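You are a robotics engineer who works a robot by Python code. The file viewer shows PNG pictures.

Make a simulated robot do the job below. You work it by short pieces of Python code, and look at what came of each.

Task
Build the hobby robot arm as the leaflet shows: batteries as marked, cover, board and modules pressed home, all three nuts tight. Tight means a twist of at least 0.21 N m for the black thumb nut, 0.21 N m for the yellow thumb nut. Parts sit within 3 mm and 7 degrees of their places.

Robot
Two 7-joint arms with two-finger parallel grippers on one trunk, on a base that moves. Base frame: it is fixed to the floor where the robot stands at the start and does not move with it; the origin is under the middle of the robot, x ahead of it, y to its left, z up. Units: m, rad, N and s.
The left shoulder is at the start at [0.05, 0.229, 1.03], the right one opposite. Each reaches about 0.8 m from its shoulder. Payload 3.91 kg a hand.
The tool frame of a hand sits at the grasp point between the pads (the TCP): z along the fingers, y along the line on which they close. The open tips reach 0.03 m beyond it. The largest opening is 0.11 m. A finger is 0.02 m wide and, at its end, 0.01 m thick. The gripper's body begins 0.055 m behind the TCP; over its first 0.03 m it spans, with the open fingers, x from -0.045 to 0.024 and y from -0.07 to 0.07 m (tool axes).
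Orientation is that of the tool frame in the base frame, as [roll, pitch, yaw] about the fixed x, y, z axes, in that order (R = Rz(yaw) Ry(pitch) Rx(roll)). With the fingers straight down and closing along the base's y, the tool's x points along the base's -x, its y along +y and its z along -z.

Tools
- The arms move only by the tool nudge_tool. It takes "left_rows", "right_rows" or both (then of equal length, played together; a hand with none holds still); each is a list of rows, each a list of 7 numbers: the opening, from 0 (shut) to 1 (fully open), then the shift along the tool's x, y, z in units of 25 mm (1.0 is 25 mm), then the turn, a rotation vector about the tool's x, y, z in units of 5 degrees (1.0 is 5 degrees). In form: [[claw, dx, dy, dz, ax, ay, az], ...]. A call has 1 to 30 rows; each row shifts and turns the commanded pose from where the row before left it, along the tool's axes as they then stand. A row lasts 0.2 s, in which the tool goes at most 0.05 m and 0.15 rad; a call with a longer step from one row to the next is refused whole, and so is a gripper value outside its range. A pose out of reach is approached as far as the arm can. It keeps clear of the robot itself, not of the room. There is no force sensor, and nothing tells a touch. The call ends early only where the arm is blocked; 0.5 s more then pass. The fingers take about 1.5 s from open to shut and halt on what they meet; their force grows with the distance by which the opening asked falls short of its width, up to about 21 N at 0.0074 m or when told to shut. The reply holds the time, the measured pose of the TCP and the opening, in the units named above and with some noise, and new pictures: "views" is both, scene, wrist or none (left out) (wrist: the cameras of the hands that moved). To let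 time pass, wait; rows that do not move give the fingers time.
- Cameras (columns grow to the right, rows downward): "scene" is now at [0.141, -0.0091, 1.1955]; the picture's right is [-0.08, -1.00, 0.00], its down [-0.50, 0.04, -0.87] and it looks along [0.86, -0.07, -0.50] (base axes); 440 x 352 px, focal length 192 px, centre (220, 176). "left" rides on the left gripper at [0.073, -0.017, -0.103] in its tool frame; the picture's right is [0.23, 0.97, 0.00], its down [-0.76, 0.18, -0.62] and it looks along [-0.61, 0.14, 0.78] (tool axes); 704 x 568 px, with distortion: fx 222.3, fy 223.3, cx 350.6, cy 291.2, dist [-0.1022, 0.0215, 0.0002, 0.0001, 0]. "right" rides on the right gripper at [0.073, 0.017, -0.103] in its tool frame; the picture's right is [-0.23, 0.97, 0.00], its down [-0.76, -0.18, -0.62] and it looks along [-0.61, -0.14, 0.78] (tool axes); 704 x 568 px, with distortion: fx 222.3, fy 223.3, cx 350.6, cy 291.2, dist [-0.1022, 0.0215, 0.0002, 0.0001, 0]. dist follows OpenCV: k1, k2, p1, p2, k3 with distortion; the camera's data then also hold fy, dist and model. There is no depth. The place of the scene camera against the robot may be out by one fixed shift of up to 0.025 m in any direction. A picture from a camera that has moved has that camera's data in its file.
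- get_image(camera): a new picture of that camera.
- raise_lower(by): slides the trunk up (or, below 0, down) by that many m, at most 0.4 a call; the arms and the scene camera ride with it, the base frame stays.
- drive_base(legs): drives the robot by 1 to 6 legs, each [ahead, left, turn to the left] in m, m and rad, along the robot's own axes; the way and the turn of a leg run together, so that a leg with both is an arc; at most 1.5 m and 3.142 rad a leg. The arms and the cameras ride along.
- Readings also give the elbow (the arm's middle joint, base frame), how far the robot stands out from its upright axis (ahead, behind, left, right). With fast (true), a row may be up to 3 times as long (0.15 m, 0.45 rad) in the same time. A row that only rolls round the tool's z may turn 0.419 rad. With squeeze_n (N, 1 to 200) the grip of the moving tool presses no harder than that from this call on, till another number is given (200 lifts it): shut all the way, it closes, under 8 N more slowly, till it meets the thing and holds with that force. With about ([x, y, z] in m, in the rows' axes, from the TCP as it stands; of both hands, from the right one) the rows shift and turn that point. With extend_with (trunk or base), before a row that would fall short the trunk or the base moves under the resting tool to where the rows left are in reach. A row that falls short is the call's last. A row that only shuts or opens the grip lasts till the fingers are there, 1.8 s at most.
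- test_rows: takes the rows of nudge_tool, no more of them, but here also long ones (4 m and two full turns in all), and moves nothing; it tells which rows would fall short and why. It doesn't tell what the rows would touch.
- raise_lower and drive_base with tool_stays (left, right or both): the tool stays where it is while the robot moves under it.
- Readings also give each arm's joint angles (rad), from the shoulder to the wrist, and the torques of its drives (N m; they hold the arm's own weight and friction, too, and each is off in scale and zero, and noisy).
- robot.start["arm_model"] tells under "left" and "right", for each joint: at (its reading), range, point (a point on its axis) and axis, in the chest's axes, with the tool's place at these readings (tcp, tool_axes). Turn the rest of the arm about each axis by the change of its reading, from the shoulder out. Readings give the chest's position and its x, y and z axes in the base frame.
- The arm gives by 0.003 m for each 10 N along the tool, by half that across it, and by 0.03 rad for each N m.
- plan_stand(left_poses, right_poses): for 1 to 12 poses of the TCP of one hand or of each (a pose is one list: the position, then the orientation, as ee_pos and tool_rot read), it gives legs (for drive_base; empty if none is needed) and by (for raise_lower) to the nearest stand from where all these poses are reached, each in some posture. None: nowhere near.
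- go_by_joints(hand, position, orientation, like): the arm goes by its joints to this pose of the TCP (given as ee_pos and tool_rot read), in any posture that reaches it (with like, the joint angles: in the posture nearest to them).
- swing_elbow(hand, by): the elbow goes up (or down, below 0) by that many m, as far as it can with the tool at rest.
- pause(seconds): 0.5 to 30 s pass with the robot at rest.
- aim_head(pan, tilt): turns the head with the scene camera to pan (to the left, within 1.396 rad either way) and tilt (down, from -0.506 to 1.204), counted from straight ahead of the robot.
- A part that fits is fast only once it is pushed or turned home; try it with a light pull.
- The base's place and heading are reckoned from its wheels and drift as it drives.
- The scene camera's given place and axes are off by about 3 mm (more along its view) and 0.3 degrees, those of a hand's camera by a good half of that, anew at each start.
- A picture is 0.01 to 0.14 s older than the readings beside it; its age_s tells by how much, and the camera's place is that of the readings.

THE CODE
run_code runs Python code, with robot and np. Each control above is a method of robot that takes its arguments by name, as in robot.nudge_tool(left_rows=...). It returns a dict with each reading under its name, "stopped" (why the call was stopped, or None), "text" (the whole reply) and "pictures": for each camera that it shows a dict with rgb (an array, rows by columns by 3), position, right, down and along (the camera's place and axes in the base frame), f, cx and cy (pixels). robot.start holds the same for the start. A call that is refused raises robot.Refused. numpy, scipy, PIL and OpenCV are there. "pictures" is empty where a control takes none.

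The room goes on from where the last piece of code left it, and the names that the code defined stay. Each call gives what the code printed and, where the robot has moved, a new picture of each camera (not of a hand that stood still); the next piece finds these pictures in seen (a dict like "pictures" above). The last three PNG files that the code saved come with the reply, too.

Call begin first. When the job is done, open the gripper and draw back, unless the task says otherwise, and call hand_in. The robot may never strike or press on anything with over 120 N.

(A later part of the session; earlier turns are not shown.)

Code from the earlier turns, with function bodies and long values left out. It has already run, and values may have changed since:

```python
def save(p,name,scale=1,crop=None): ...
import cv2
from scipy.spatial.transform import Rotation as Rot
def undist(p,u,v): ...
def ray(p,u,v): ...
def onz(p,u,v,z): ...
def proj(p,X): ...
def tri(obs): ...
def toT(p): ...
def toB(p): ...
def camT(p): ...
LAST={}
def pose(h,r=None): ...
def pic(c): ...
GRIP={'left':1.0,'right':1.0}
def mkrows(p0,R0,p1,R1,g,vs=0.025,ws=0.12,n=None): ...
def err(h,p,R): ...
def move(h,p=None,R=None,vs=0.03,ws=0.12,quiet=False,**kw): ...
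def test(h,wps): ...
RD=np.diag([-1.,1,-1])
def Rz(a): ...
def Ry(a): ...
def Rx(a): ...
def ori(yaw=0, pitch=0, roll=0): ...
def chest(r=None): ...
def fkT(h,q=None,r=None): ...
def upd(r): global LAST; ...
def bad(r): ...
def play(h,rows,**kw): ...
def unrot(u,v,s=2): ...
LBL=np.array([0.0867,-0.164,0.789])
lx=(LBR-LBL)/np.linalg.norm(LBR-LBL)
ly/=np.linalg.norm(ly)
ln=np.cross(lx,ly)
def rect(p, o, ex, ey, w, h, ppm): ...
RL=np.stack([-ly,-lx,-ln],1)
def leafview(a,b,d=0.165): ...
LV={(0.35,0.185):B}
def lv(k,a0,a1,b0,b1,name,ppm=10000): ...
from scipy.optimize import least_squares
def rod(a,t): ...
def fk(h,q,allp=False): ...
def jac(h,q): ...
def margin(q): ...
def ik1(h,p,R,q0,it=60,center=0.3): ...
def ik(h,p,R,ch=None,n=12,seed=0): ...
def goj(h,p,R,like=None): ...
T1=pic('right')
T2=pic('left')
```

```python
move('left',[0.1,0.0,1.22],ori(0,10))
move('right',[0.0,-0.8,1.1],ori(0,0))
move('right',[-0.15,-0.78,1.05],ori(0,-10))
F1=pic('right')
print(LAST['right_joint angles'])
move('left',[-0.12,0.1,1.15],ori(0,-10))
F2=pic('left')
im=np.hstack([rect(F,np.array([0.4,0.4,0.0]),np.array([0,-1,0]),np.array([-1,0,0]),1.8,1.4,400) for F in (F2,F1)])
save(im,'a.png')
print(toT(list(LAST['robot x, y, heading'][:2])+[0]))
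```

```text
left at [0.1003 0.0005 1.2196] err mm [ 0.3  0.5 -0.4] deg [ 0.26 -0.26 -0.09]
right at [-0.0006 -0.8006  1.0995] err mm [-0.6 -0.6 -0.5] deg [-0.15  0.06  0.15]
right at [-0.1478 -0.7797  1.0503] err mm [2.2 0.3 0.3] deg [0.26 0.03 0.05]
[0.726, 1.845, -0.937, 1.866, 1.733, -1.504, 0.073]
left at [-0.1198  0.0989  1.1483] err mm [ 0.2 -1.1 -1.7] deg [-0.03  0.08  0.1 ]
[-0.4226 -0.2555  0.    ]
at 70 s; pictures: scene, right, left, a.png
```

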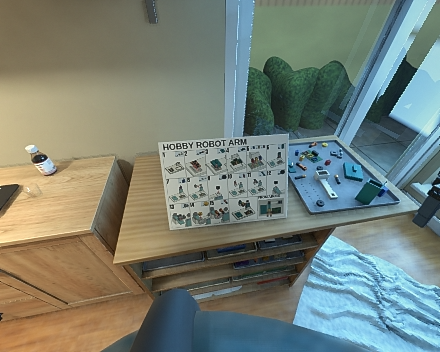

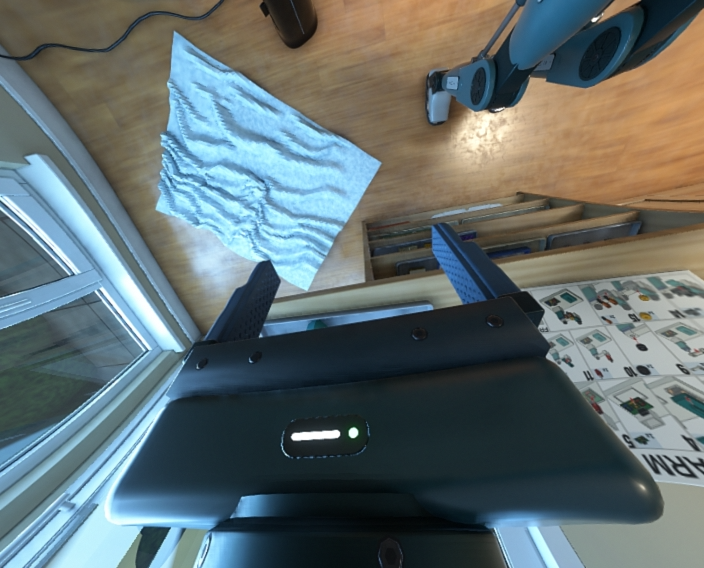

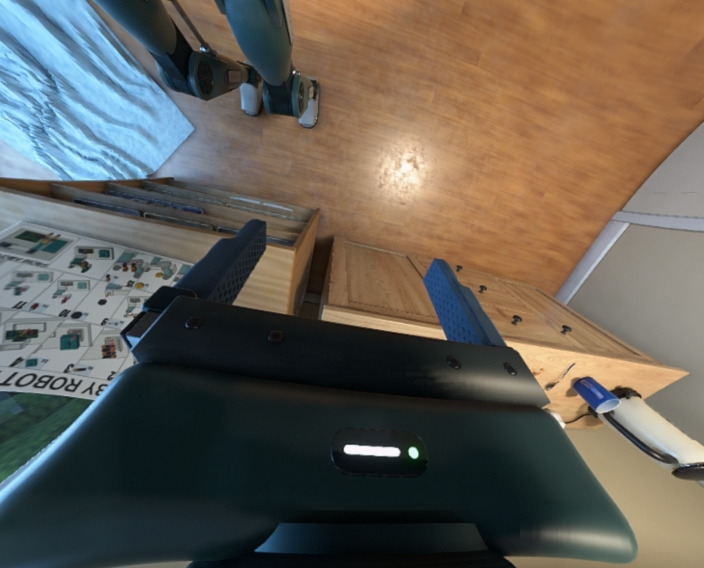

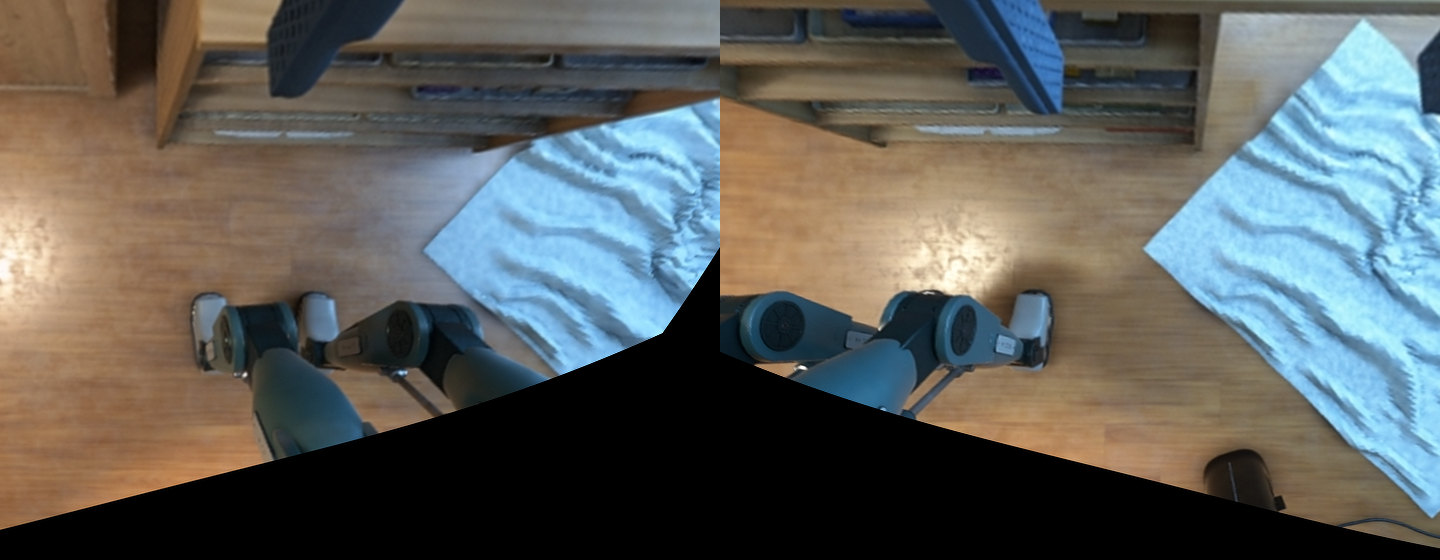

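```python
move('left',[-0.05,-0.12,1.15],ori(0,0))
move('right',[-0.15,-0.72,1.05],ori(60,30))
move('right',[-0.16,-0.62,1.0],ori(90,70))
F1=pic('right'); print(LAST['right_joint angles'],F1['position'])
robot.aim_head(pan=0.45,tilt=0.4)
Sc=pic('scene')
save(rect(F1,np.array([-0.7,-0.38,1.4]),np.array([1,0,0]),np.array([0,0,-1]),0.9,1.4,700),'a.png')
save(rect(Sc,np.array([-0.05,0.05,1.42]),np.array([0,-1,0]),np.array([0,0,-1]),0.34,0.34,2500),'b.png')
```

```text
left at [-0.0509 -0.1182  1.1535] err mm [-0.9  1.8  3.5] deg [-0.26  0.29  0.21]
right at [-0.1479 -0.722   1.052 ] err mm [ 2.1 -2.   2. ] deg [-0.11  0.1   0.1 ]
right at [-0.1637 -0.6181  0.9992] err mm [-3.7  1.9 -0.8] deg [-0.1  -0.09 -0.14]
[1.232, 1.719, -1.904, 1.754, 2.813, -1.309, -2.196] [-0.1814 -0.7391  0.9661]
at 78 s; pictures: scene, right, left, a.png, b.png
```

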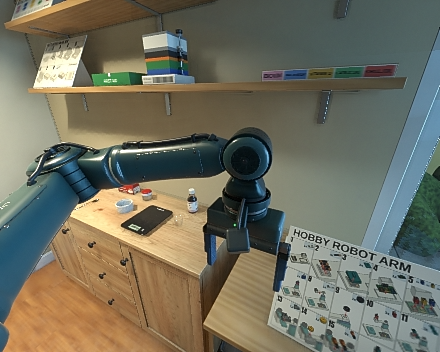

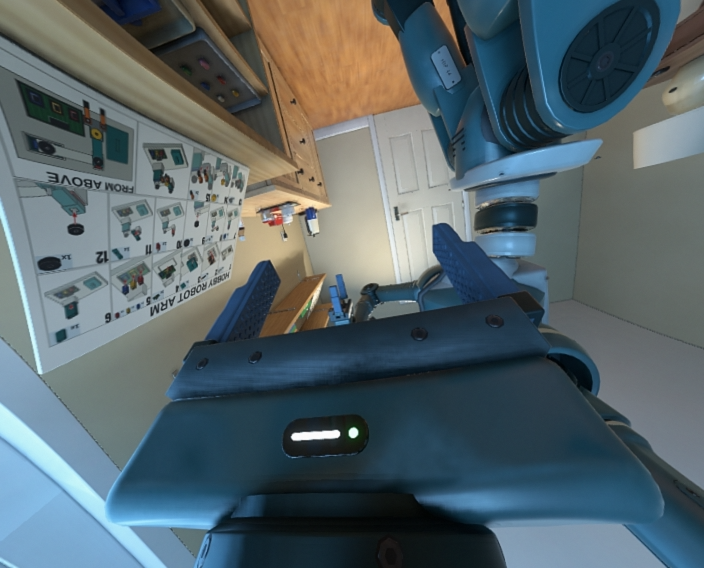

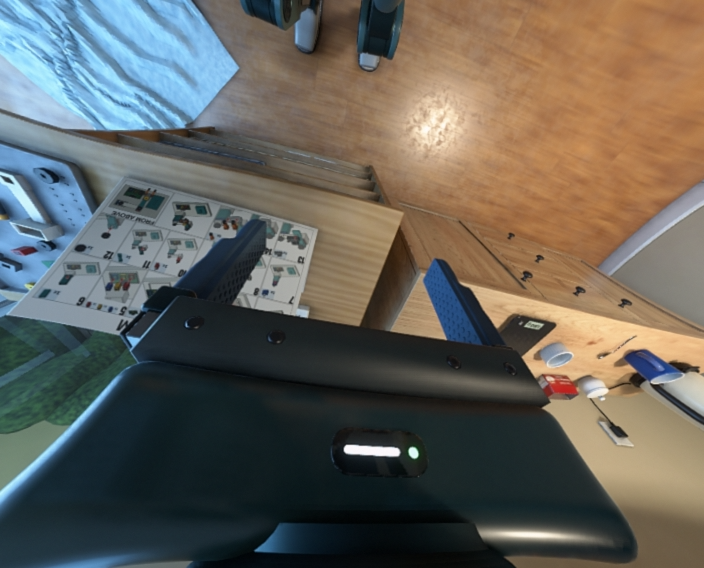

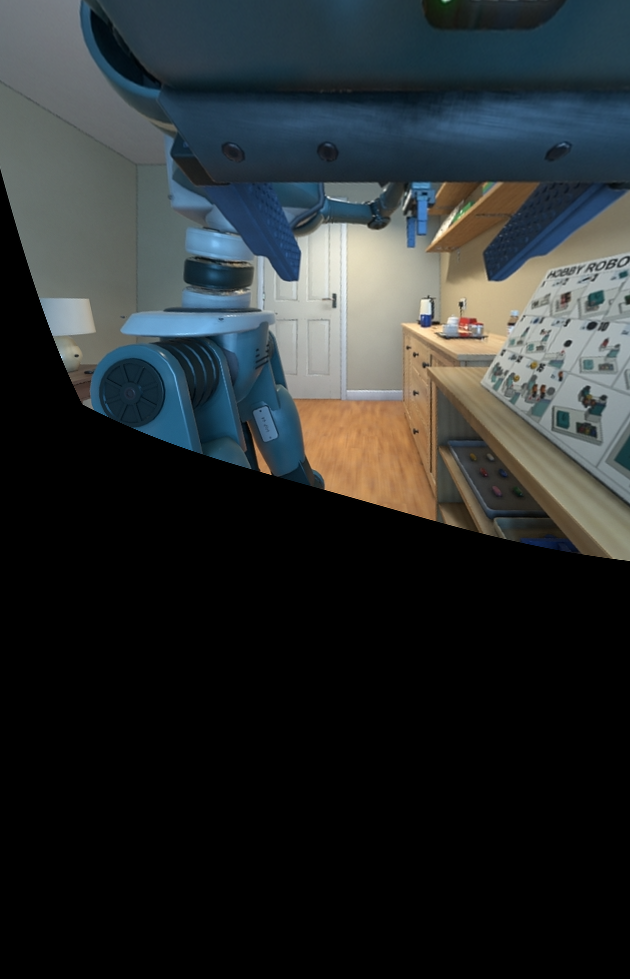

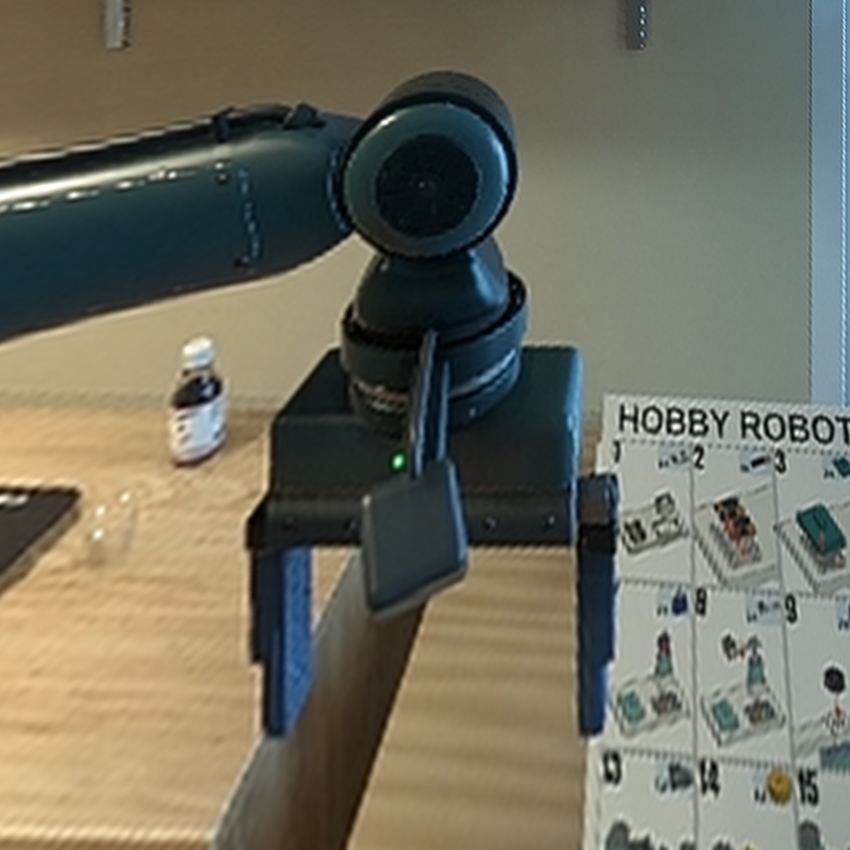

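```python
move('right',[-0.15,-0.72,1.05],ori(60,30))
move('right',[-0.05,-0.75,1.08],ori(0,0))
ps=[];ws=[];cs=[];ts=[]
for i in range(12):
    r=upd(robot.pause(seconds=0.5)); p,R=pose('right'); ps.append(p); ws.append(Rot.from_matrix(R@RD.T).as_rotvec()); cs.append(chest()[0]); ts.append(r['right_joint torques'])
print(np.round((np.array(ps)-[-0.05,-0.75,1.08])*1000,1)); print(np.degrees(np.std(ws,0)),np.degrees(np.mean(ws,0)),np.std(cs,0),np.std(ts,0))
cp=[pic('right') for i in range(6)]
print([c['position'] for c in cp]); print([c['along'] for c in cp])
p,R=pose('right'); print(R.T@(cp[0]['position']-p))
```

```text
right at [-0.1479 -0.7195  1.0481] err mm [ 2.1  0.5 -1.9] deg [ 0.06 -0.18  0.06]
right at [-0.0501 -0.7497  1.0814] err mm [-0.1  0.3  1.4] deg [-0.38  0.4  -0.48]
[[-1.1  0.6  2.3]
 [-1.1  0.6  2.2]
 [-1.1  0.6  2.3]
 [-1.1  0.6  2.3]
 [-1.1  0.6  2.2]
 [-1.1  0.6  2.2]
 [-1.1  0.6  2.2]
 [-1.1  0.6  2.2]
 [-1.1  0.6  2.2]
 [-1.1  0.6  2.2]
 [-1.1  0.6  2.2]
 [-1.1  0.6  2.2]]
[0. 0. 0.] [-0.2621  0.4589 -0.2515] [0. 0. 0.] [0.1281 0.1827 0.0911 0.062  0.0225 0.0165 0.0165]
[array([-0.1235, -0.7323,  1.1856]), array([-0.1235, -0.7323,  1.1856]), array([-0.1235, -0.7323,  1.1856]), array([-0.1235, -0.7323,  1.1856]), array([-0.1235, -0.7323,  1.1856]), array([-0.1235, -0.7323,  1.1856])]
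[array([ 0.6013, -0.1484, -0.7851]), array([ 0.6013, -0.1484, -0.7851]), array([ 0.6013, -0.1484, -0.7851]), array([ 0.6013, -0.1484, -0.7851]), array([ 0.6013, -0.1484, -0.7851]), array([ 0.6013, -0.1484, -0.7851])]
[ 0.0733  0.0164 -0.1029]
at 88 s; pictures: scene, right
```

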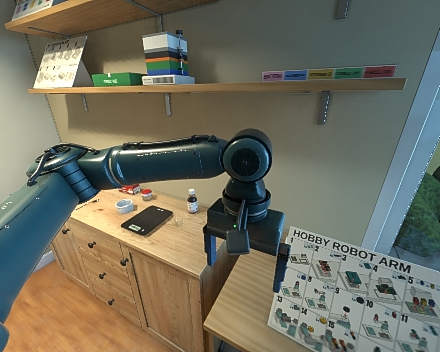

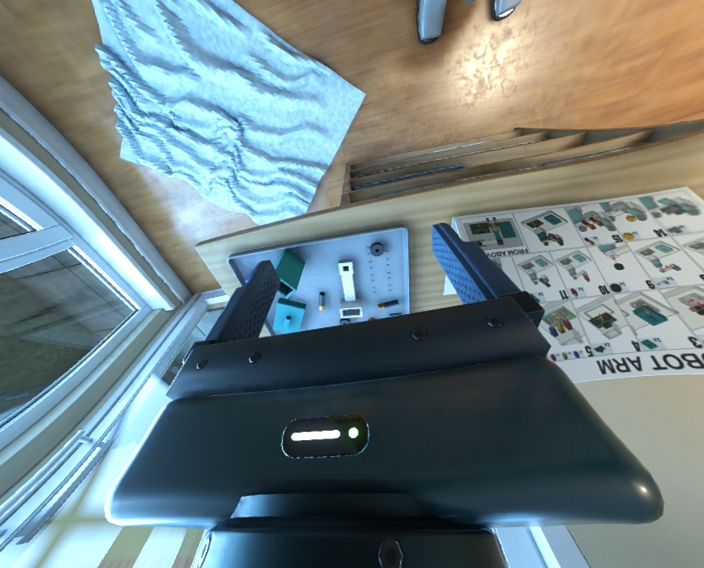

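```python
def gray(p): return cv2.cvtColor(np.asarray(p['rgb']),cv2.COLOR_RGB2GRAY)
move('right',[0.12,-0.8,0.98],ori(0,10)); upd(robot.pause(seconds=1))
p0,R0=pose('right'); I0=pic('right'); g0=gray(I0)
mask=np.zeros_like(g0); mask[5:215,60:430]=255
f0=cv2.goodFeaturesToTrack(g0,80,0.02,8,mask=mask)
X0=np.array([onz(I0,u,v,0.80) for u,v in f0[:,0]])
def imgshift(I):
    f1,st,e=cv2.calcOpticalFlowPyrLK(g0,gray(I),f0,None,winSize=(15,15))
    def res(x):
        q=dict(I0); Rr=Rot.from_rotvec(x[3:]).as_matrix(); q['position']=p0+x[:3]+Rr@(I0['position']-p0)
        for k in('right','down','along'): q[k]=Rr@I0[k]
        return (proj(q,X0)-f1[:,0]).ravel()
    s=least_squares(res,np.zeros(6),loss='soft_l1',f_scale=0.2); return s.x,np.median(np.abs(s.fun))
for d in [(0,0,0),(0,0,0),(1,0,0),(1,0,0),(1,0,0),(0,1,0),(0,1,0),(0,0,1),(0,0,1),(-3,-2,-2),(0.3,0,0),(0.3,0,0),(0.3,0,0),(-0.9,0,0)]:
    dl=R0.T@np.array(d)/25
    upd(robot.nudge_tool(right_rows=[[1.0,*dl,0,0,0]])); pa,Ra=pose('right'); upd(robot.pause(seconds=0.5)); p,R=pose('right')
    x,m=imgshift(pic('right'))
    print(d,'read',np.round((pa-p0)*1e3,1),np.round((p-p0)*1e3,1),np.round(np.degrees(Rot.from_matrix(R@R0.T).as_rotvec()),2),'img',np.round(x[:3]*1e3,2),np.round(np.degrees(x[3:]),2),round(m,2))
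```

```text
right at [ 0.1224 -0.8007  0.9783] err mm [ 2.4 -0.7 -1.7] deg [ 0.09 -0.03 -0.12]
(0, 0, 0) read [ 0.   0.  -0.1] [-0.1 -0.1 -0.1] [-0.07  0.   -0.07] img [-0.13 -0.06 -0.03] [-0.02 -0.02 -0.01] 0.04
(0, 0, 0) read [-0.1 -0.1  0. ] [0. 0. 0.] [-0.07  0.   -0.07] img [-0.15 -0.06  0.03] [-0.   -0.03  0.  ] 0.08
(1, 0, 0) read [-0.9 -0.7 -1.1] [-0.8 -0.8 -0.9] [-0.07  0.   -0.07] img [ 0.41 -0.77 -0.68] [-0.02  0.03 -0.09] 0.19
(1, 0, 0) read [ 0.4  0.1 -1.2] [ 0.4  0.1 -1.2] [-0.    0.11  0.06] img [ 3.33 -1.24 -0.5 ] [ 0.29  0.72 -0.16] 0.31
(1, 0, 0) read [ 1.6 -0.2 -0.2] [ 1.4 -0.3 -0.2] [-0.    0.11  0.06] img [ 6.01 -1.84 -0.39] [ 0.43  1.19 -0.33] 0.67
(0, 1, 0) read [1.3 0.7 0.5] [1.3 0.7 0.5] [ 0.    0.11 -0.06] img [ 5.78 -1.33 -0.28] [ 0.47  1.3  -0.25] 0.54
(0, 1, 0) read [ 1.1  1.2 -0.9] [ 1.1  1.1 -0.9] [ 0.    0.11 -0.06] img [ 5.64 -0.8  -0.23] [ 0.53  1.39 -0.14] 0.35
(0, 0, 1) read [1.4 1.5 0.4] [1.5 1.4 0.5] [ 0.    0.   -0.06] img [ 4.26 -0.67  0.9 ] [ 0.46  0.94 -0.13] 0.34
(0, 0, 1) read [0.1 3.3 2.1] [-0.1  3.   1.9] [ 0.    0.17 -0.11] img [3.85 0.82 1.55] [ 0.23  0.88 -0.07] 0.32
(-3, -2, -2) read [-2.7 -0.1 -0.7] [-2.4 -0.1 -0.7] [ 0.    0.17 -0.11] img [-1.6  -0.34 -1.44] [-0.17 -0.26  0.04] 0.22
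(0.3, 0, 0) read [-2.3 -0.1 -0.6] [-2.3 -0.1 -0.7] [0.06 0.11 0.12] img [-1.62 -0.38 -1.38] [-0.14 -0.28  0.04] 0.23
(0.3, 0, 0) read [-0.8  1.   0.2] [-0.7  1.1  0.2] [-0.07  0.11 -0.07] img [-0.54 -0.11  0.  ] [-0.05 -0.14 -0.  ] 0.12
(0.3, 0, 0) read [-0.7  1.1  0.1] [-0.7  1.1  0.1] [ 0.    0.11 -0.06] img [-0.66 -0.51  0.32] [ 0.07 -0.18 -0.  ] 0.28
(-0.9, 0, 0) read [-2.  -1.2  0.3] [-2.1 -1.4  0.3] [-0.07  0.06 -0.13] img [-2.32 -0.03 -0.58] [-0.22 -0.51  0.05] 0.2
at 106 s; pictures: scene, right
```

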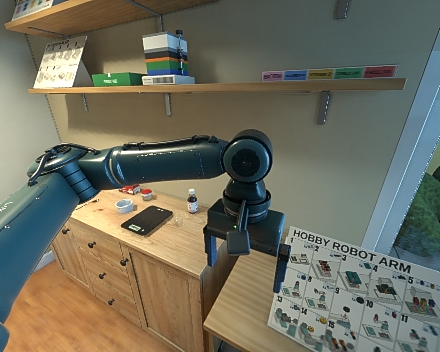

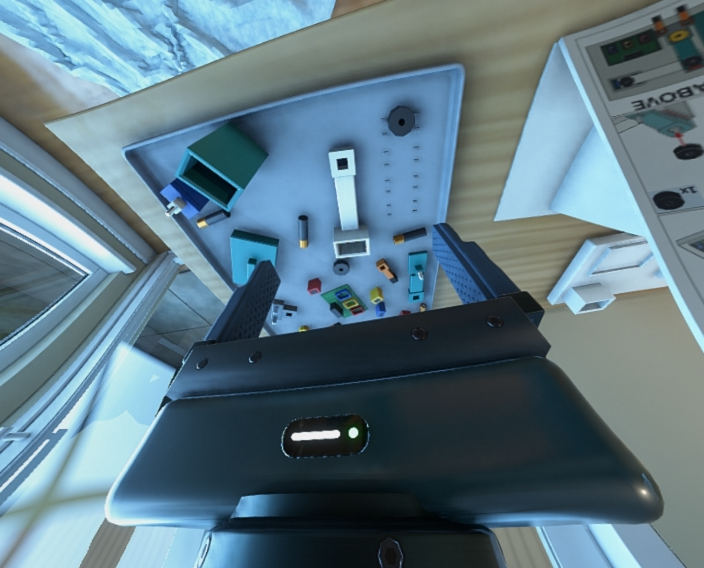

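```python
def snap(h,n=2,wait=0.5):
    if wait: upd(robot.pause(seconds=wait))
    ps=[pic(h) for i in range(n)]
    p=dict(ps[0]); p['rgb']=np.round(np.mean([x['rgb'] for x in ps],0)).astype(np.uint8)
    if h!='scene': p['tp'],p['tR']=pose(h); p['hand']=h; p['open']=LAST[h+'_opening']
    p['q']=LAST.get(h+'_joint angles')
    return p
move('left',[-0.08,0.1,1.2],ori(0,0))
move('right',[0.05,-0.7,1.1],ori(0,30))
move('right',[0.06,-0.5,1.04],ori(0,50))
print(LAST['right_joint angles'])
CAL={'right':[],'left':[]}
def calrun(h,a,b,seq):
    for roll,tx,ty,d,da in seq:
        R=RL@Rx(tx)@Ry(ty)@Rz(roll)
        p=LBL+lx*(a+da)+ly*b+ln*d
        t=test(h,[(p,R)])
        r=move(h,p,R,quiet=True)
        if bad(r): print('skip',roll,tx,ty); continue
        CAL[h].append(snap(h)); 
    print(len(CAL[h]),LAST[h+'_joint angles'])
calrun('right',0.25,0.17,[(0,0,0,0.09,0),(0,20,0,0.1,0),(0,-20,0,0.1,0),(0,0,20,0.09,0),(0,0,-15,0.1,0),(45,0,0,0.08,0),(90,0,0,0.08,0),(90,0,15,0.1,0.02),(135,0,0,0.08,0),(90,-15,0,0.1,0),(20,0,0,0.12,0.02),(-45,0,0,0.08,0),(-90,0,0,0.08,0),(-90,15,0,0.1,0.02),(-90,0,15,0.1,0),(-135,0,0,0.08,0),(-160,0,0,0.09,0),(-60,0,0,0.11,0),(0,0,0,0.07,0)])
```

```text
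left at [-0.0826  0.0976  1.202 ] err mm [-2.6 -2.4  2. ] deg [ 0.15 -0.29 -0.02]
right at [ 0.0518 -0.698   1.0999] err mm [ 1.8  2.  -0.1] deg [ 0.13 -0.25  0.39]
right at [ 0.0575 -0.5006  1.0401] err mm [-2.5 -0.6  0.1] deg [ 0.28  0.09 -0.32]
[0.716, 1.084, -0.934, 2.251, 0.431, -1.241, 1.124]
19 [0.506, 0.635, -0.951, 2.019, -0.169, -1.288, 1.178]
at 154 s; pictures: scene, right, left
```

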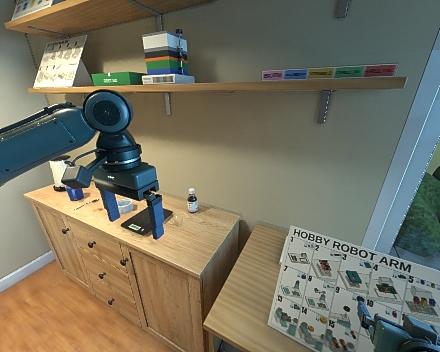

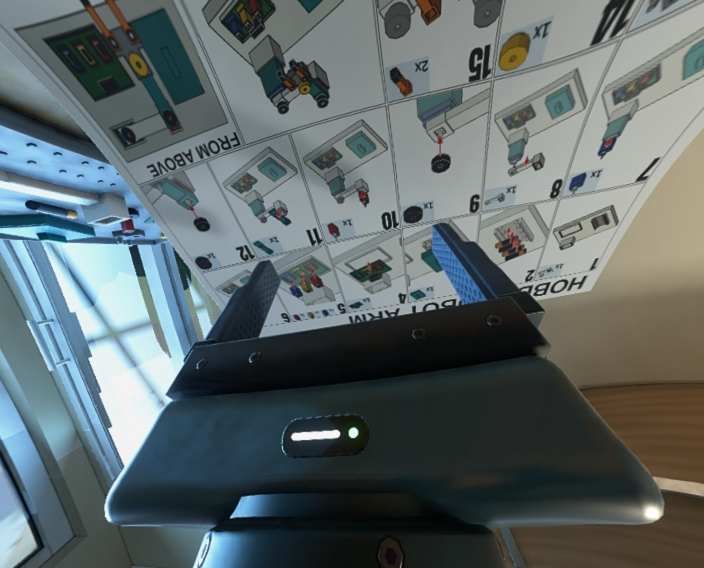

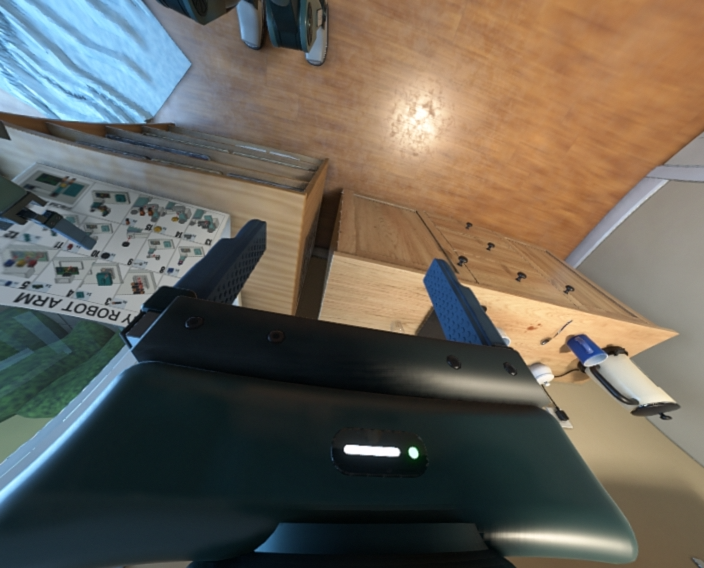

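```python
move('right',[0.06,-0.55,1.04],ori(0,50))
move('right',[0.05,-0.75,1.1],ori(0,20))
move('left',[0.05,-0.05,1.15],ori(0,35))
move('left',[0.06,-0.2,1.06],ori(0,55))
print(LAST['left_joint angles'])
calrun('left',0.15,0.17,[(0,0,0,0.09,0),(0,20,0,0.1,0),(0,-20,0,0.1,0),(0,0,20,0.09,0),(0,0,-15,0.1,0),(-45,0,0,0.08,0),(-90,0,0,0.08,0),(-90,0,15,0.1,0.02),(-135,0,0,0.08,0),(-90,15,0,0.1,0),(-20,0,0,0.12,0.02),(45,0,0,0.08,0),(90,0,0,0.08,0),(90,-15,0,0.1,0.02),(90,0,15,0.1,0),(135,0,0,0.08,0),(160,0,0,0.09,0),(60,0,0,0.11,0),(0,0,0,0.07,0)])
move('left',[0.03,-0.15,1.08],ori(0,50))
move('left',[0.05,0.05,1.2],ori(0,20))
```

```text
right at [ 0.0598 -0.5493  1.0421] err mm [-0.2  0.7  2.1] deg [-0.1  -0.13  0.15]
right at [ 0.0501 -0.752   1.097 ] err mm [ 0.1 -2.  -3. ] deg [ 0.19 -0.11 -0.07]
left at [ 0.0497 -0.0505  1.1494] err mm [-0.3 -0.5 -0.6] deg [-0.07  0.16  0.04]
left at [ 0.0592 -0.1999  1.0624] err mm [-0.8  0.1  2.4] deg [ 0.05 -0.41  0.11]
[1.424, 0.461, -1.695, 2.098, 0.398, -1.583, 1.695]
!! left hand out of reach, approached as far as the arm can: row 7 (row 7: the arm would meet the robot's body; short by 0.004 m and 0.122 rad)
skip -135 0 0
18 [0.859, 0.108, -1.377, 1.607, -0.154, -1.388, 1.354]
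left at [ 0.0282 -0.1509  1.0831] err mm [-1.8 -0.9  3.1] deg [ 0.17 -0.02  0.24]
left at [0.0546 0.0503 1.1982] err mm [ 4.6  0.3 -1.8] deg [-0.19  0.12 -0.15]
at 208 s; pictures: scene, right, left
```

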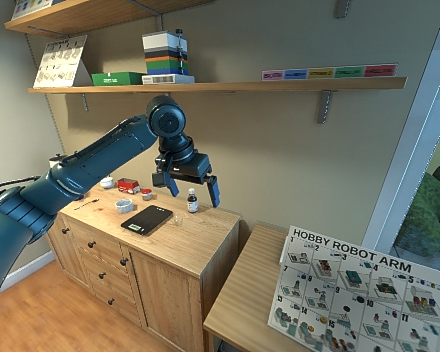

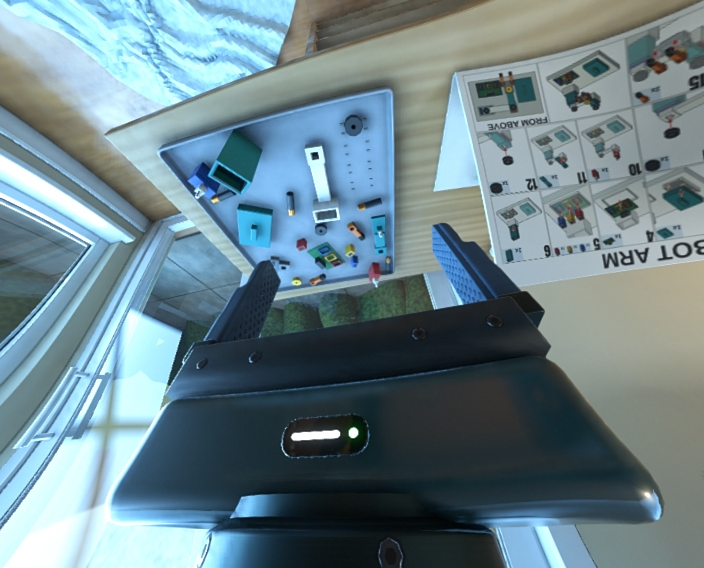

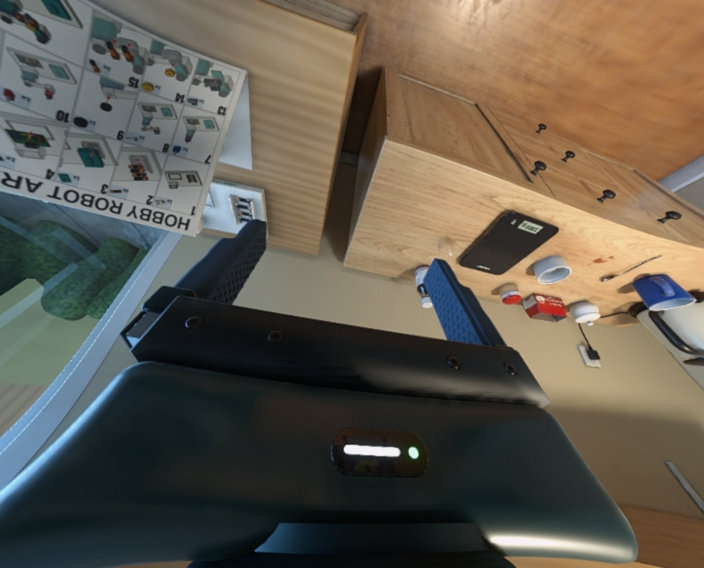

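```python
import pickle
pickle.dump((CAL,LV),open('cal.pkl','wb'))
def gmask(h):
    m=np.zeros((568,704),np.uint8)
    if h=='right': poly=[(3,3),(700,3),(700,300),(545,300),(520,280),(450,215),(425,218),(425,255),(450,300),(275,325),(288,275),(272,252),(250,258),(195,335),(150,400),(3,450)]
    else: poly=[(3,3),(700,3),(700,450),(560,400),(510,335),(450,252),(420,255),(415,280),(432,325),(245,298),(275,250),(272,215),(240,218),(140,290),(115,335),(3,420)]
    cv2.fillPoly(m,[np.array(poly)],255); return m
PPM=1500; W_,H_=0.42,0.30
def rectm(p,h):
    o=LBL+ly*H_
    U,V=np.meshgrid((np.arange(int(W_*PPM)))/PPM,(np.arange(int(H_*PPM)))/PPM)
    X=(o+U[...,None]*lx-V[...,None]*ly).reshape(-1,3)
    uv=proj(p,X).reshape(U.shape+(2,)).astype(np.float32)
    g=cv2.remap(gray(p).astype(np.float32),uv[...,0],uv[...,1],cv2.INTER_CUBIC)
    m=cv2.remap(gmask(h),uv[...,0],uv[...,1],cv2.INTER_NEAREST)>0
    d=X-p['position']; c=(d@p['along'])/np.linalg.norm(d,axis=1); m&=(c>0.4).reshape(U.shape)
    s=np.minimum(np.linalg.norm(np.gradient(uv,axis=0),axis=2),np.linalg.norm(np.gradient(uv,axis=1),axis=2)); m&=s>0.4
    g=np.log(np.maximum(g,1)+10); g=cv2.GaussianBlur(g,(0,0),1.0)-cv2.GaussianBlur(g,(0,0),6)
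    return g,m
def L3(xy): xy=np.atleast_2d(xy); return LBL+ly*H_+xy[:,:1]/PPM*lx-xy[:,1:]/PPM*ly
def shiftcam(p,x,piv=None):
    q=dict(p); Rr=Rot.from_rotvec(x[3:6]).as_matrix(); piv=p['position'] if piv is None else piv
    q['position']=piv+x[:3]+Rr@(p['position']-piv)
    for k in('right','down','along'): q[k]=Rr@p[k]
    return q
def match(ref,g,m,pts,rad,hw=12):
    out=[]
    for i,(x,y) in enumerate(pts):
        a=hw+rad
        if x<a or y<a or x+a>=g.shape[1] or y+a>=g.shape[0] or not m[y-a:y+a+1,x-a:x+a+1].all(): continue
        c=cv2.matchTemplate(g[y-a:y+a+1,x-a:x+a+1],ref[y-hw:y+hw+1,x-hw:x+hw+1],cv2.TM_CCOEFF_NORMED)
        j,k=np.unravel_index(c.argmax(),c.shape)
        if c.max()<0.8 or j in(0,2*rad) or k in(0,2*rad): continue
        sp=lambda a,b,c_:0.5*(a-c_)/(a-2*b+c_)
        out.append((i,x+k-rad+sp(*c[j,k-1:k+2]),y+j-rad+sp(*c[j-1:j+2,k])))
    return np.array(out)
ALL=[(h,p) for h in('right','left') for p in CAL[h]]
cur=[p for h,p in ALL]
for it in range(4):
    gs=[rectm(p,h) for (h,_),p in zip(ALL,cur)]
    ref=(sum(g*m for g,m in gs)/np.maximum(1,sum(m*1 for g,m in gs))).astype(np.float32) if it else np.where(gs[10][1],gs[10][0],gs[29][0]*gs[29][1]).astype(np.float32)
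    pts=cv2.goodFeaturesToTrack(ref,300,0.03,12,blockSize=7)[:,0].astype(int)
    OBS=[];st=[]
    for i,(g,m) in enumerate(gs):
        mm=match(ref,g,m,pts,10 if it==0 else 4)
        uv=proj(cur[i],L3(mm[:,1:])); idx=mm[:,0].astype(int); X=L3(pts[idx])
        s=least_squares(lambda x:(proj(shiftcam(cur[i],x),X)-uv).ravel(),np.zeros(6),loss='soft_l1',f_scale=0.3,x_scale=[1e-3]*3+[5e-3]*3)
        cur[i]=shiftcam(cur[i],s.x); OBS.append((idx,uv)); st.append((len(idx),np.median(np.abs(s.fun))))
    print(it,np.min(st,0),np.mean(st,0))
```

```text
numpy/linalg/_linalg.py:2828: RuntimeWarning: overflow encountered in multiply
  s = (x.conj() * x).real
numpy/linalg/_linalg.py:2829: RuntimeWarning: overflow encountered in reduce
  return sqrt(add.reduce(s, axis=axis, keepdims=keepdims))
0 [8.     0.0062] [103.5946   0.1419]
Traceback (most recent call last):
  File "code24", line 47, in <module>
    uv=proj(cur[i],L3(mm[:,1:])); idx=mm[:,0].astype(int); X=L3(pts[idx])
                      ~~^^^^^^
IndexError: too many indices for array: array is 1-dimensional, but 2 were indexed
at 208 s; pictures: none, as the robot has not moved
```

```python
from scipy.sparse import lil_matrix
def camR(p): return np.stack([p['right'],p['down'],p['along']],1)
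NOM={}
for h in CAL:
    NOM[h]=(np.mean([p['tR'].T@(p['position']-p['tp']) for p in CAL[h]],0),Rot.from_matrix([p['tR'].T@camR(p) for p in CAL[h]]).mean().as_matrix())
    print(h,NOM[h][0],np.std([p['tR'].T@(p['position']-p['tp']) for p in CAL[h]],0)*1e3)
def mkcam(p,tp,tR,he,intr=None):
    q=dict(p); q['position']=tp+tR@he[0]; C=tR@he[1]; q['right'],q['down'],q['along']=C.T
    if intr is not None:
        q['f']=p['f']+intr[0]; q['fy']=p['fy']+intr[0]; q['cx']=p['cx']+intr[1]; q['cy']=p['cy']+intr[2]; q['dist']=np.array(p['dist'])+[intr[3],intr[4],0,0,0]
    return q
N=len(ALL); M=len(pts)
def unpack(x): return x[:12].reshape(2,6),x[12:22].reshape(2,5),x[22:25],x[25:25+6*N].reshape(N,6),x[25+6*N:].reshape(M,2)
def HEof(h,d): return (NOM[h][0]+d[:3]*1e-3,Rot.from_rotvec(d[3:]*1e-3).as_matrix()@NOM[h][1])
def res(x,wi=1):
    he,intr,pl,ps,dp=unpack(x); P2=pts+dp
    X=L3(P2)+np.outer(pl[0]+pl[1]*(P2[:,0]/600-.5)+pl[2]*(P2[:,1]/450-.5),ln)*1e-3
    o=[]
    for i,(h,p) in enumerate(ALL):
        k=0 if h=='right' else 1
        c=mkcam(p,p['tp']+ps[i,:3]*1e-3,Rot.from_rotvec(ps[i,3:]*1e-3).as_matrix()@p['tR'],HEof(h,he[k]),intr[k]*[1,1,1,.001,.001])
        e=(proj(c,X[OBS[i][0]])-OBS[i][1]).ravel()/0.15
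        o.append(e/(1+(e/2)**2)**.25)
    return np.concatenate(o+[(ps/[.6,.6,.6,1.5,1.5,1.5]).ravel(),dp.ravel()/10,he.ravel()/5,intr.ravel()*wi])
n=25+6*N+2*M
def gn(wi,x):
    for it in range(5):
        r0=res(x,wi); J=np.zeros((len(r0),n))
        for j in range(n):
            y=x.copy(); y[j]+=1e-3; J[:,j]=(res(y,wi)-r0)/1e-3
        Hh=J.T@J+1e-6*np.eye(n); x=x-np.linalg.solve(Hh,J.T@r0)
    sd=np.sqrt(np.diag(np.linalg.inv(Hh)))
    he,intr,pl,ps,dp=unpack(x); print('cost',(r0**2).mean(),'\nhe',he,'\nsd',sd[:12],'\nintr',intr,'\npl',pl,'pose rms',ps.std(0)); return x
x1=gn(100,np.zeros(n)); x2=gn(0.3,x1)
```

```text
right [ 0.0723  0.0169 -0.1039] [0.9756 0.8348 0.8796]
left [ 0.0724 -0.0168 -0.1033] [0.5197 0.9055 0.8366]
Traceback (most recent call last):
  File "code25", line 35, in <module>
    x1=gn(100,np.zeros(n)); x2=gn(0.3,x1)
  File "code25", line 29, in gn
    r0=res(x,wi); J=np.zeros((len(r0),n))
  File "code25", line 23, in res
    e=(proj(c,X[OBS[i][0]])-OBS[i][1]).ravel()/0.15
                ~~~^^^
IndexError: list index out of range
at 208 s; pictures: none, as the robot has not moved
```

```python
cur=[p for h,p in ALL]
for it in range(4):
    gs=[rectm(p,h) for (h,_),p in zip(ALL,cur)]
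    ref=(sum(g*m for g,m in gs)/np.maximum(1,sum(m*1 for g,m in gs))).astype(np.float32) if it else np.where(gs[10][1],gs[10][0],gs[29][0]*gs[29][1]).astype(np.float32)
    pts=cv2.goodFeaturesToTrack(ref,300,0.03,12,blockSize=7)[:,0].astype(int)
    OBS=[];st=[]
    for i,(g,m) in enumerate(gs):
        mm=match(ref,g,m,pts,10 if it<2 else 4)
        uv=proj(cur[i],L3(mm[:,1:])); idx=mm[:,0].astype(int); X=L3(pts[idx])
        s=least_squares(lambda x:np.r_[(proj(shiftcam(cur[i],x),X)-uv).ravel(),x[:3]*100,x[3:]*50],np.zeros(6),loss='soft_l1',f_scale=0.3,x_scale=[1e-3]*3+[5e-3]*3)
        cur[i]=shiftcam(cur[i],s.x); OBS.append((idx,uv)); st.append((len(idx),np.median(np.abs(s.fun))))
    print(it,np.min(st,0),np.mean(st,0),np.max(st,0))
N=len(ALL); M=len(pts); n=25+6*N+2*M
x1=gn(100,np.zeros(n))
for h,p in ALL:
    p['tp0'],p['tR0']=p['tp'],p['tR']
    p['tR']=camR(p)@NOM[h][1].T; p['tp']=p['position']-p['tR']@NOM[h][0]
print('with camera-derived pose'); x3=gn(100,np.zeros(n)); x4=gn(0.3,x3)
```

```text
0 [8.     0.0061] [103.5946   0.1407] [191.      0.402]
1 [75.     0.055] [136.2703   0.1048] [214.       0.2231]
2 [114.       0.0456] [151.4595   0.1019] [219.       0.2182]
3 [115.       0.0438] [151.4595   0.0956] [218.       0.2037]
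cost 25.282675215090652 
he [[ 0.4074  0.6356  1.0508 -1.3742 -2.654  -1.589 ]
 [-6.2613  1.906   6.7766  6.3791 -5.8062 -2.4819]] 
sd [0.1968 0.1717 0.5602 0.3965 0.4277 1.0991 0.2162 0.1861 0.5608 0.4746 0.5401 1.1095] 
intr [[ 0.0109 -0.0267 -0.0114 -0.0036 -0.0164]
 [ 0.0004 -0.0131 -0.0011 -0.0032 -0.0064]] 
pl [-8.4564 -4.0398  1.8547] pose rms [1.1492 1.0625 0.9621 1.687  2.0303 1.9829]
with camera-derived pose
cost 24.6974330809615 
he [[ 0.8593  0.941  -1.6302 -0.8658 -1.8255  0.1577]
 [-5.1868  1.9402  4.2976  5.9658 -8.2527 -0.642 ]] 
sd [0.1958 0.1711 0.5594 0.3869 0.4158 1.1042 0.2158 0.1865 0.5599 0.4739 0.5421 1.1155] 
intr [[ 0.0107 -0.0303 -0.0144 -0.0053 -0.0176]
 [ 0.0009 -0.0138 -0.0011 -0.0026 -0.0052]] 
pl [-6.8972 -4.591   1.6352] pose rms [1.0718 1.2768 1.0455 1.5783 1.8403 1.6898]
cost 19.11333578733572 
he [[ 0.4663  0.2156 -0.5625  0.1492 -0.254   0.8253]
 [ 2.1999 -1.6481  0.9962 -2.3749 -3.8731  1.426 ]] 
sd [0.2048 0.1707 0.5696 0.3786 0.4967 1.0787 0.2521 0.1896 0.6218 0.4873 0.9605 1.0979] 
intr [[ 0.2264 -0.5191 -0.5723 -0.2669  0.1758]
 [ 2.7174 -0.5357 -1.6787 -2.2187  1.6311]] 
pl [-1.3373 -2.8373  1.9537] pose rms [0.7195 0.5947 0.5742 1.4326 1.8388 1.7944]
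at 208 s; pictures: none, as the robot has not moved
```

```python
for i,(idx,uv) in enumerate(OBS):
    e=np.linalg.norm(proj(cur[i],L3(pts[idx]))-uv,axis=1); k=e<0.6; OBS[i]=(idx[k],uv[k])
def res(x,wi=1):
    he,intr,pl,ps,dp=unpack(x); P2=pts+dp
    X=L3(P2)+np.outer(pl[0]+pl[1]*(P2[:,0]/600-.5)+pl[2]*(P2[:,1]/450-.5),ln)*1e-3
    o=[]
    for i,(h,p) in enumerate(ALL):
        k=0 if h=='right' else 1
        c=mkcam(p,p['tp']+ps[i,:3]*1e-3,Rot.from_rotvec(ps[i,3:]*1e-3).as_matrix()@p['tR'],HEof(h,he[k]),intr[k]*[1,1,1,.001,.001])
        o.append((proj(c,X[OBS[i][0]])-OBS[i][1]).ravel()/0.15)
    return np.concatenate(o+[(ps/[.6,.6,.6,1.5,1.5,1.5]).ravel(),dp.ravel()/10,he.ravel()/5,intr.ravel()*wi])
print('camera-derived'); x3=gn(100,np.zeros(n)); x4=gn(0.3,x3)
for h,p in ALL: p['tp1'],p['tR1']=p['tp'],p['tR']; p['tp'],p['tR']=p['tp0'],p['tR0']
print('tcp reading'); x1=gn(0.3,x4)
```

```text
camera-derived
cost 0.24536164507524427 
he [[ 0.5407  0.6418 -1.0504 -0.2409 -1.8432  0.7378]
 [-2.5031  0.5035  2.4944  1.1973 -5.302   0.2182]] 
sd [0.1919 0.1656 0.5526 0.362  0.37   1.0368 0.1968 0.1706 0.5517 0.3766 0.3868 1.0391] 
intr [[ 0.0422 -0.065  -0.0491 -0.0163 -0.045 ]
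 [ 0.0293 -0.0665 -0.031  -0.0175 -0.0538]] 
pl [-3.7661 -2.7276  1.6779] pose rms [0.6081 0.7292 0.6166 0.8693 0.9928 0.9714]
cost 0.14444424002407127 
he [[ 0.7078  0.3456 -0.5869 -0.3495 -0.4872  1.1337]
 [-2.5812  0.169   3.0424  1.8415 -3.825   0.8235]] 
sd [0.1977 0.1668 0.5613 0.3681 0.4611 1.0382 0.2019 0.1718 0.5604 0.3838 0.4818 1.0404] 
intr [[-0.0305 -0.5091 -0.5968 -0.2179  0.0418]
 [-0.0403 -0.588  -0.6137 -0.2722  0.1123]] 
pl [-3.99   -3.1743  1.4995] pose rms [0.6084 0.7282 0.6165 0.8566 0.8351 0.8545]
tcp reading
cost 0.1424256139089765 
he [[ 0.4332  0.2605  0.9304 -0.3016 -0.4075  0.4501]
 [-2.8555  0.1198  4.592   1.9552 -3.7286  0.1332]] 
sd [0.1975 0.1667 0.5613 0.3681 0.4611 1.039  0.2018 0.1716 0.5605 0.3839 0.4817 1.0413] 
intr [[-0.0687 -0.5208 -0.6211 -0.193   0.0343]
 [-0.0823 -0.5814 -0.6699 -0.2591  0.1107]] 
pl [-5.0429 -3.112   1.4419] pose rms [0.6383 0.604  0.5361 0.8935 0.9793 1.0921]
at 208 s; pictures: none, as the robot has not moved
```

```python
for h,p in ALL:
    p['tp']=(p['tp0']+p['tp1'])/2; p['tR']=Rot.from_matrix([p['tR0'],p['tR1']]).mean().as_matrix()
    if not p.get('fixed'): p['cx']-=0.5; p['cy']-=0.5; p['fixed']=True
x5=gn(100,np.r_[x4[:12],np.zeros(10),x4[22:]])
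HE={h:HEof(h,unpack(x5)[0][k]) for k,h in enumerate(('right','left'))}
print(HE)
def snap(h,n=2,wait=0.5):
    if wait: upd(robot.pause(seconds=wait))
    ps=[pic(h) for i in range(n)]
    p=dict(ps[0]); p['rgb']=np.round(np.mean([x['rgb'] for x in ps],0)).astype(np.uint8); p['cx']-=.5; p['cy']-=.5
    if h=='scene': return p
    tp0,tR0=pose(h); tR1=camR(p)@NOM[h][1].T; tp1=p['position']-tR1@NOM[h][0]
    tp=(tp0+tp1)/2; tR=Rot.from_matrix([tR0,tR1]).mean().as_matrix()
    p=mkcam(p,tp,tR,HE[h]); p.update(tp=tp,tR=tR,hand=h,open=LAST[h+'_opening'],q=LAST[h+'_joint angles'])
    return p
def boxsegs(lo,hi):
    lo=np.array(lo,float);hi=np.array(hi,float); S=[]
    for a in range(3):
        b,c=[k for k in range(3) if k!=a]
        for i in(0,1):
            for j in(0,1):
                p=lo.copy(); p[b]=(lo,hi)[i][b]; p[c]=(lo,hi)[j][c]; q=p.copy(); q[a]=hi[a]; S.append((p,q))
    return np.array(S)
def vcam(p,X,fov,size=700,up=None):
    # virtual pinhole looking at X, field fov (m) at X
    o=p['position']; a=np.array(X)-o; d=np.linalg.norm(a); a/=d
    up=(-p['tR'][:,0] if up is None else np.array(up,float)); r=np.cross(a,up); r/=np.linalg.norm(r); dn=np.cross(a,r)
    w,hh=(size,size) if np.isscalar(size) else size
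    f=w*d/fov; U,V=np.meshgrid(np.arange(w)-w/2,np.arange(hh)-hh/2)
    Xs=o+a+U[...,None]/f*r+V[...,None]/f*dn
    uv=proj(p,Xs.reshape(-1,3)).reshape(hh,w,2).astype(np.float32)
    im=cv2.remap(p['rgb'],uv[...,0],uv[...,1],cv2.INTER_LANCZOS4)
    return dict(position=o,right=r,down=dn,along=a,f=f,cx=w/2,cy=hh/2,rgb=im)
def draw(v,S,col=(255,0,0)):
    for a,b in S:
        P=np.linspace(a,b,2 if 'dist' not in v else 8); uv=proj(v,P)
        cv2.polylines(v['rgb'],[np.round(uv*16).astype(np.int32)],False,col,1,cv2.LINE_AA,4)
    return v
def boost(im,pc=99,gam=0.75):
    im=im.astype(float); return np.ascontiguousarray((255*np.clip(im/np.percentile(im,pc),0,1)**gam).astype(np.uint8))
def fingersegs(p,op=None):
    op=p['open'] if op is None else op
    S=np.concatenate([boxsegs([-.01,op/2,0],[.01,op/2+.01,.03]),boxsegs([-.01,-op/2-.01,0],[.01,-op/2,.03])])
    return p['tp']+S@p['tR'].T
def grip(h,w,n=1,**kw):
    GRIP[h]=float(np.clip(w/0.11,0,1)); r=play(h,[[GRIP[h],0,0,0,0,0,0]]*n,**kw); return r[h+'_opening']
ims=[]
for h in('right','left'):
    print(grip(h,0.02)); p=snap(h)
    v=vcam(p,p['tp']+p['tR']@[0,0,0.015],0.06,650); v['rgb']=boost(v['rgb']); draw(v,fingersegs(p)); ims.append(v['rgb'])
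save(np.hstack(ims),'a.png')
```

```text
cost 0.14049273502065251 
he [[ 0.5889  0.3125  0.0054 -0.2957 -0.6882  0.7736]
 [-2.6591  0.1889  3.6358  1.769  -4.2072  0.4002]] 
sd [0.192  0.1656 0.5531 0.362  0.37   1.0379 0.1967 0.1705 0.5521 0.3767 0.3867 1.0402] 
intr [[ 0.0031 -0.0017 -0.0063 -0.0054 -0.008 ]
 [-0.0012 -0.0074 -0.0029 -0.002   0.0062]] 
pl [-4.4548 -3.0945  1.4978] pose rms [0.4583 0.5604 0.3997 0.6337 0.7327 0.7679]
{'right': (array([ 0.0729,  0.0172, -0.1039]), array([[-0.2278, -0.7609, -0.6076],
       [ 0.9737, -0.1781, -0.1421],
       [-0.0001, -0.624 ,  0.7814]])), 'left': (array([ 0.0698, -0.0166, -0.0997]), array([[ 0.2274, -0.7592, -0.6099],
       [ 0.9738,  0.1788,  0.1405],
       [ 0.0023, -0.6259,  0.7799]]))}
0.0196
0.0198
at 212 s; pictures: scene, right, left, a.png
```

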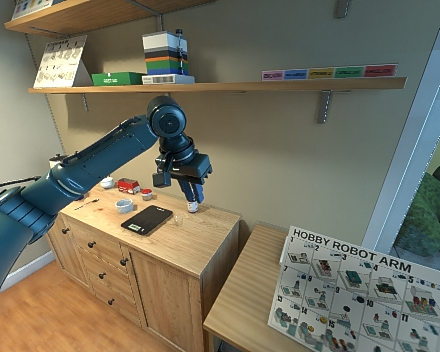

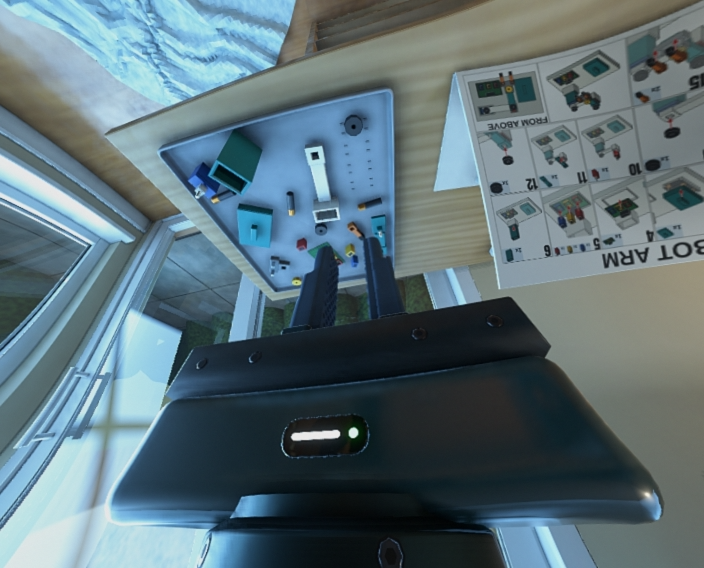

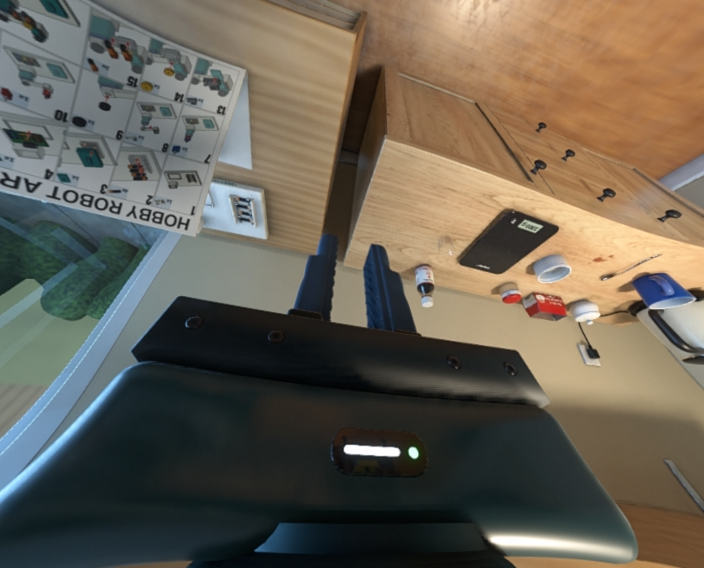

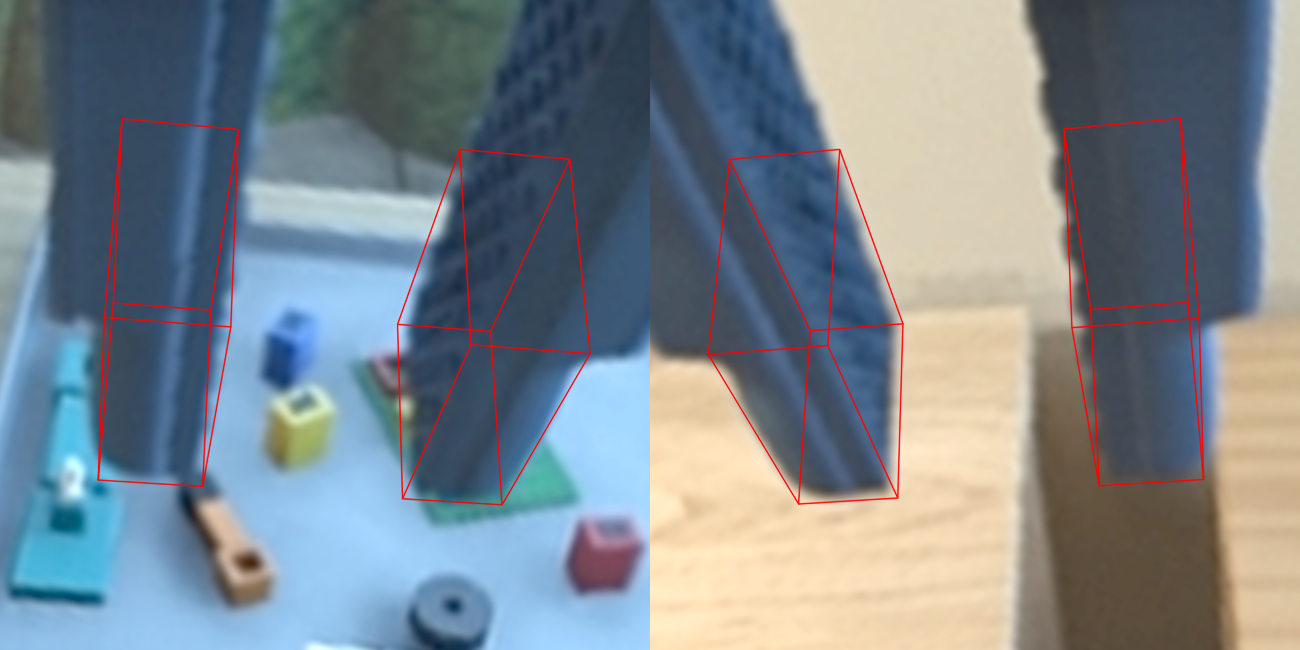

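```python
grip('right',0.11); grip('left',0.11)
move('left',[-0.17,0.12,1.17],ori(0,0))
move('right',[-0.15,-0.65,1.17],ori(0,0))
def base():
    x,y,th=LAST['robot x, y, heading']; c,C=chest(); return np.array([c[0],c[1],np.arctan2(C[1,0],C[0,0])])
def drive(x,y,th=0.0):
    b=base(); d=Rz(np.degrees(b[2])).T@[x-b[0],y-b[1],0]
    legs=[[float(d[0]),float(d[1]),0.0]]
    if abs(th-b[2])>0.015: legs.append([0,0,float(th-b[2])])
    r=upd(robot.drive_base(legs=legs)); print('base',base(),'chest z',chest()[0][2]); return r
drive(-0.22,-0.45)
move('right',[-0.05,-0.84,1.1],ori(0,-5))
F1=snap('right')
save(rect(F1,np.array([0.3,-0.1,0.0]),np.array([0,-1,0]),np.array([-1,0,0]),1.0,0.8,800),'a.png')
print(F1['position'],LAST['right_joint angles'])
```

```text
left at [-0.1709  0.1198  1.1674] err mm [-0.9 -0.2 -2.6] deg [-0.09  0.11  0.03]
right at [-0.1495 -0.6471  1.1696] err mm [ 0.5  2.9 -0.4] deg [ 0.09 -0.11 -0.02]
STOPPED: stopped in leg 1: the robot was blocked (the scanner: something stands in the base's way); the commanded pose is now the measured one
!! stopped in leg 1: the robot was blocked (the scanner: something stands in the base's way); the commanded pose is now the measured one
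base [-0.2673 -0.4051  0.0032] chest z 1.2479
right at [-0.0499 -0.8389  1.0999] err mm [ 0.1  1.1 -0.1] deg [-0.32 -0.19  0.06]
[-0.114  -0.8213  1.2096] [0.88, 2.108, -0.939, 2.328, 1.845, -1.438, 0.302]
at 227 s; pictures: scene, right, left, a.png
```

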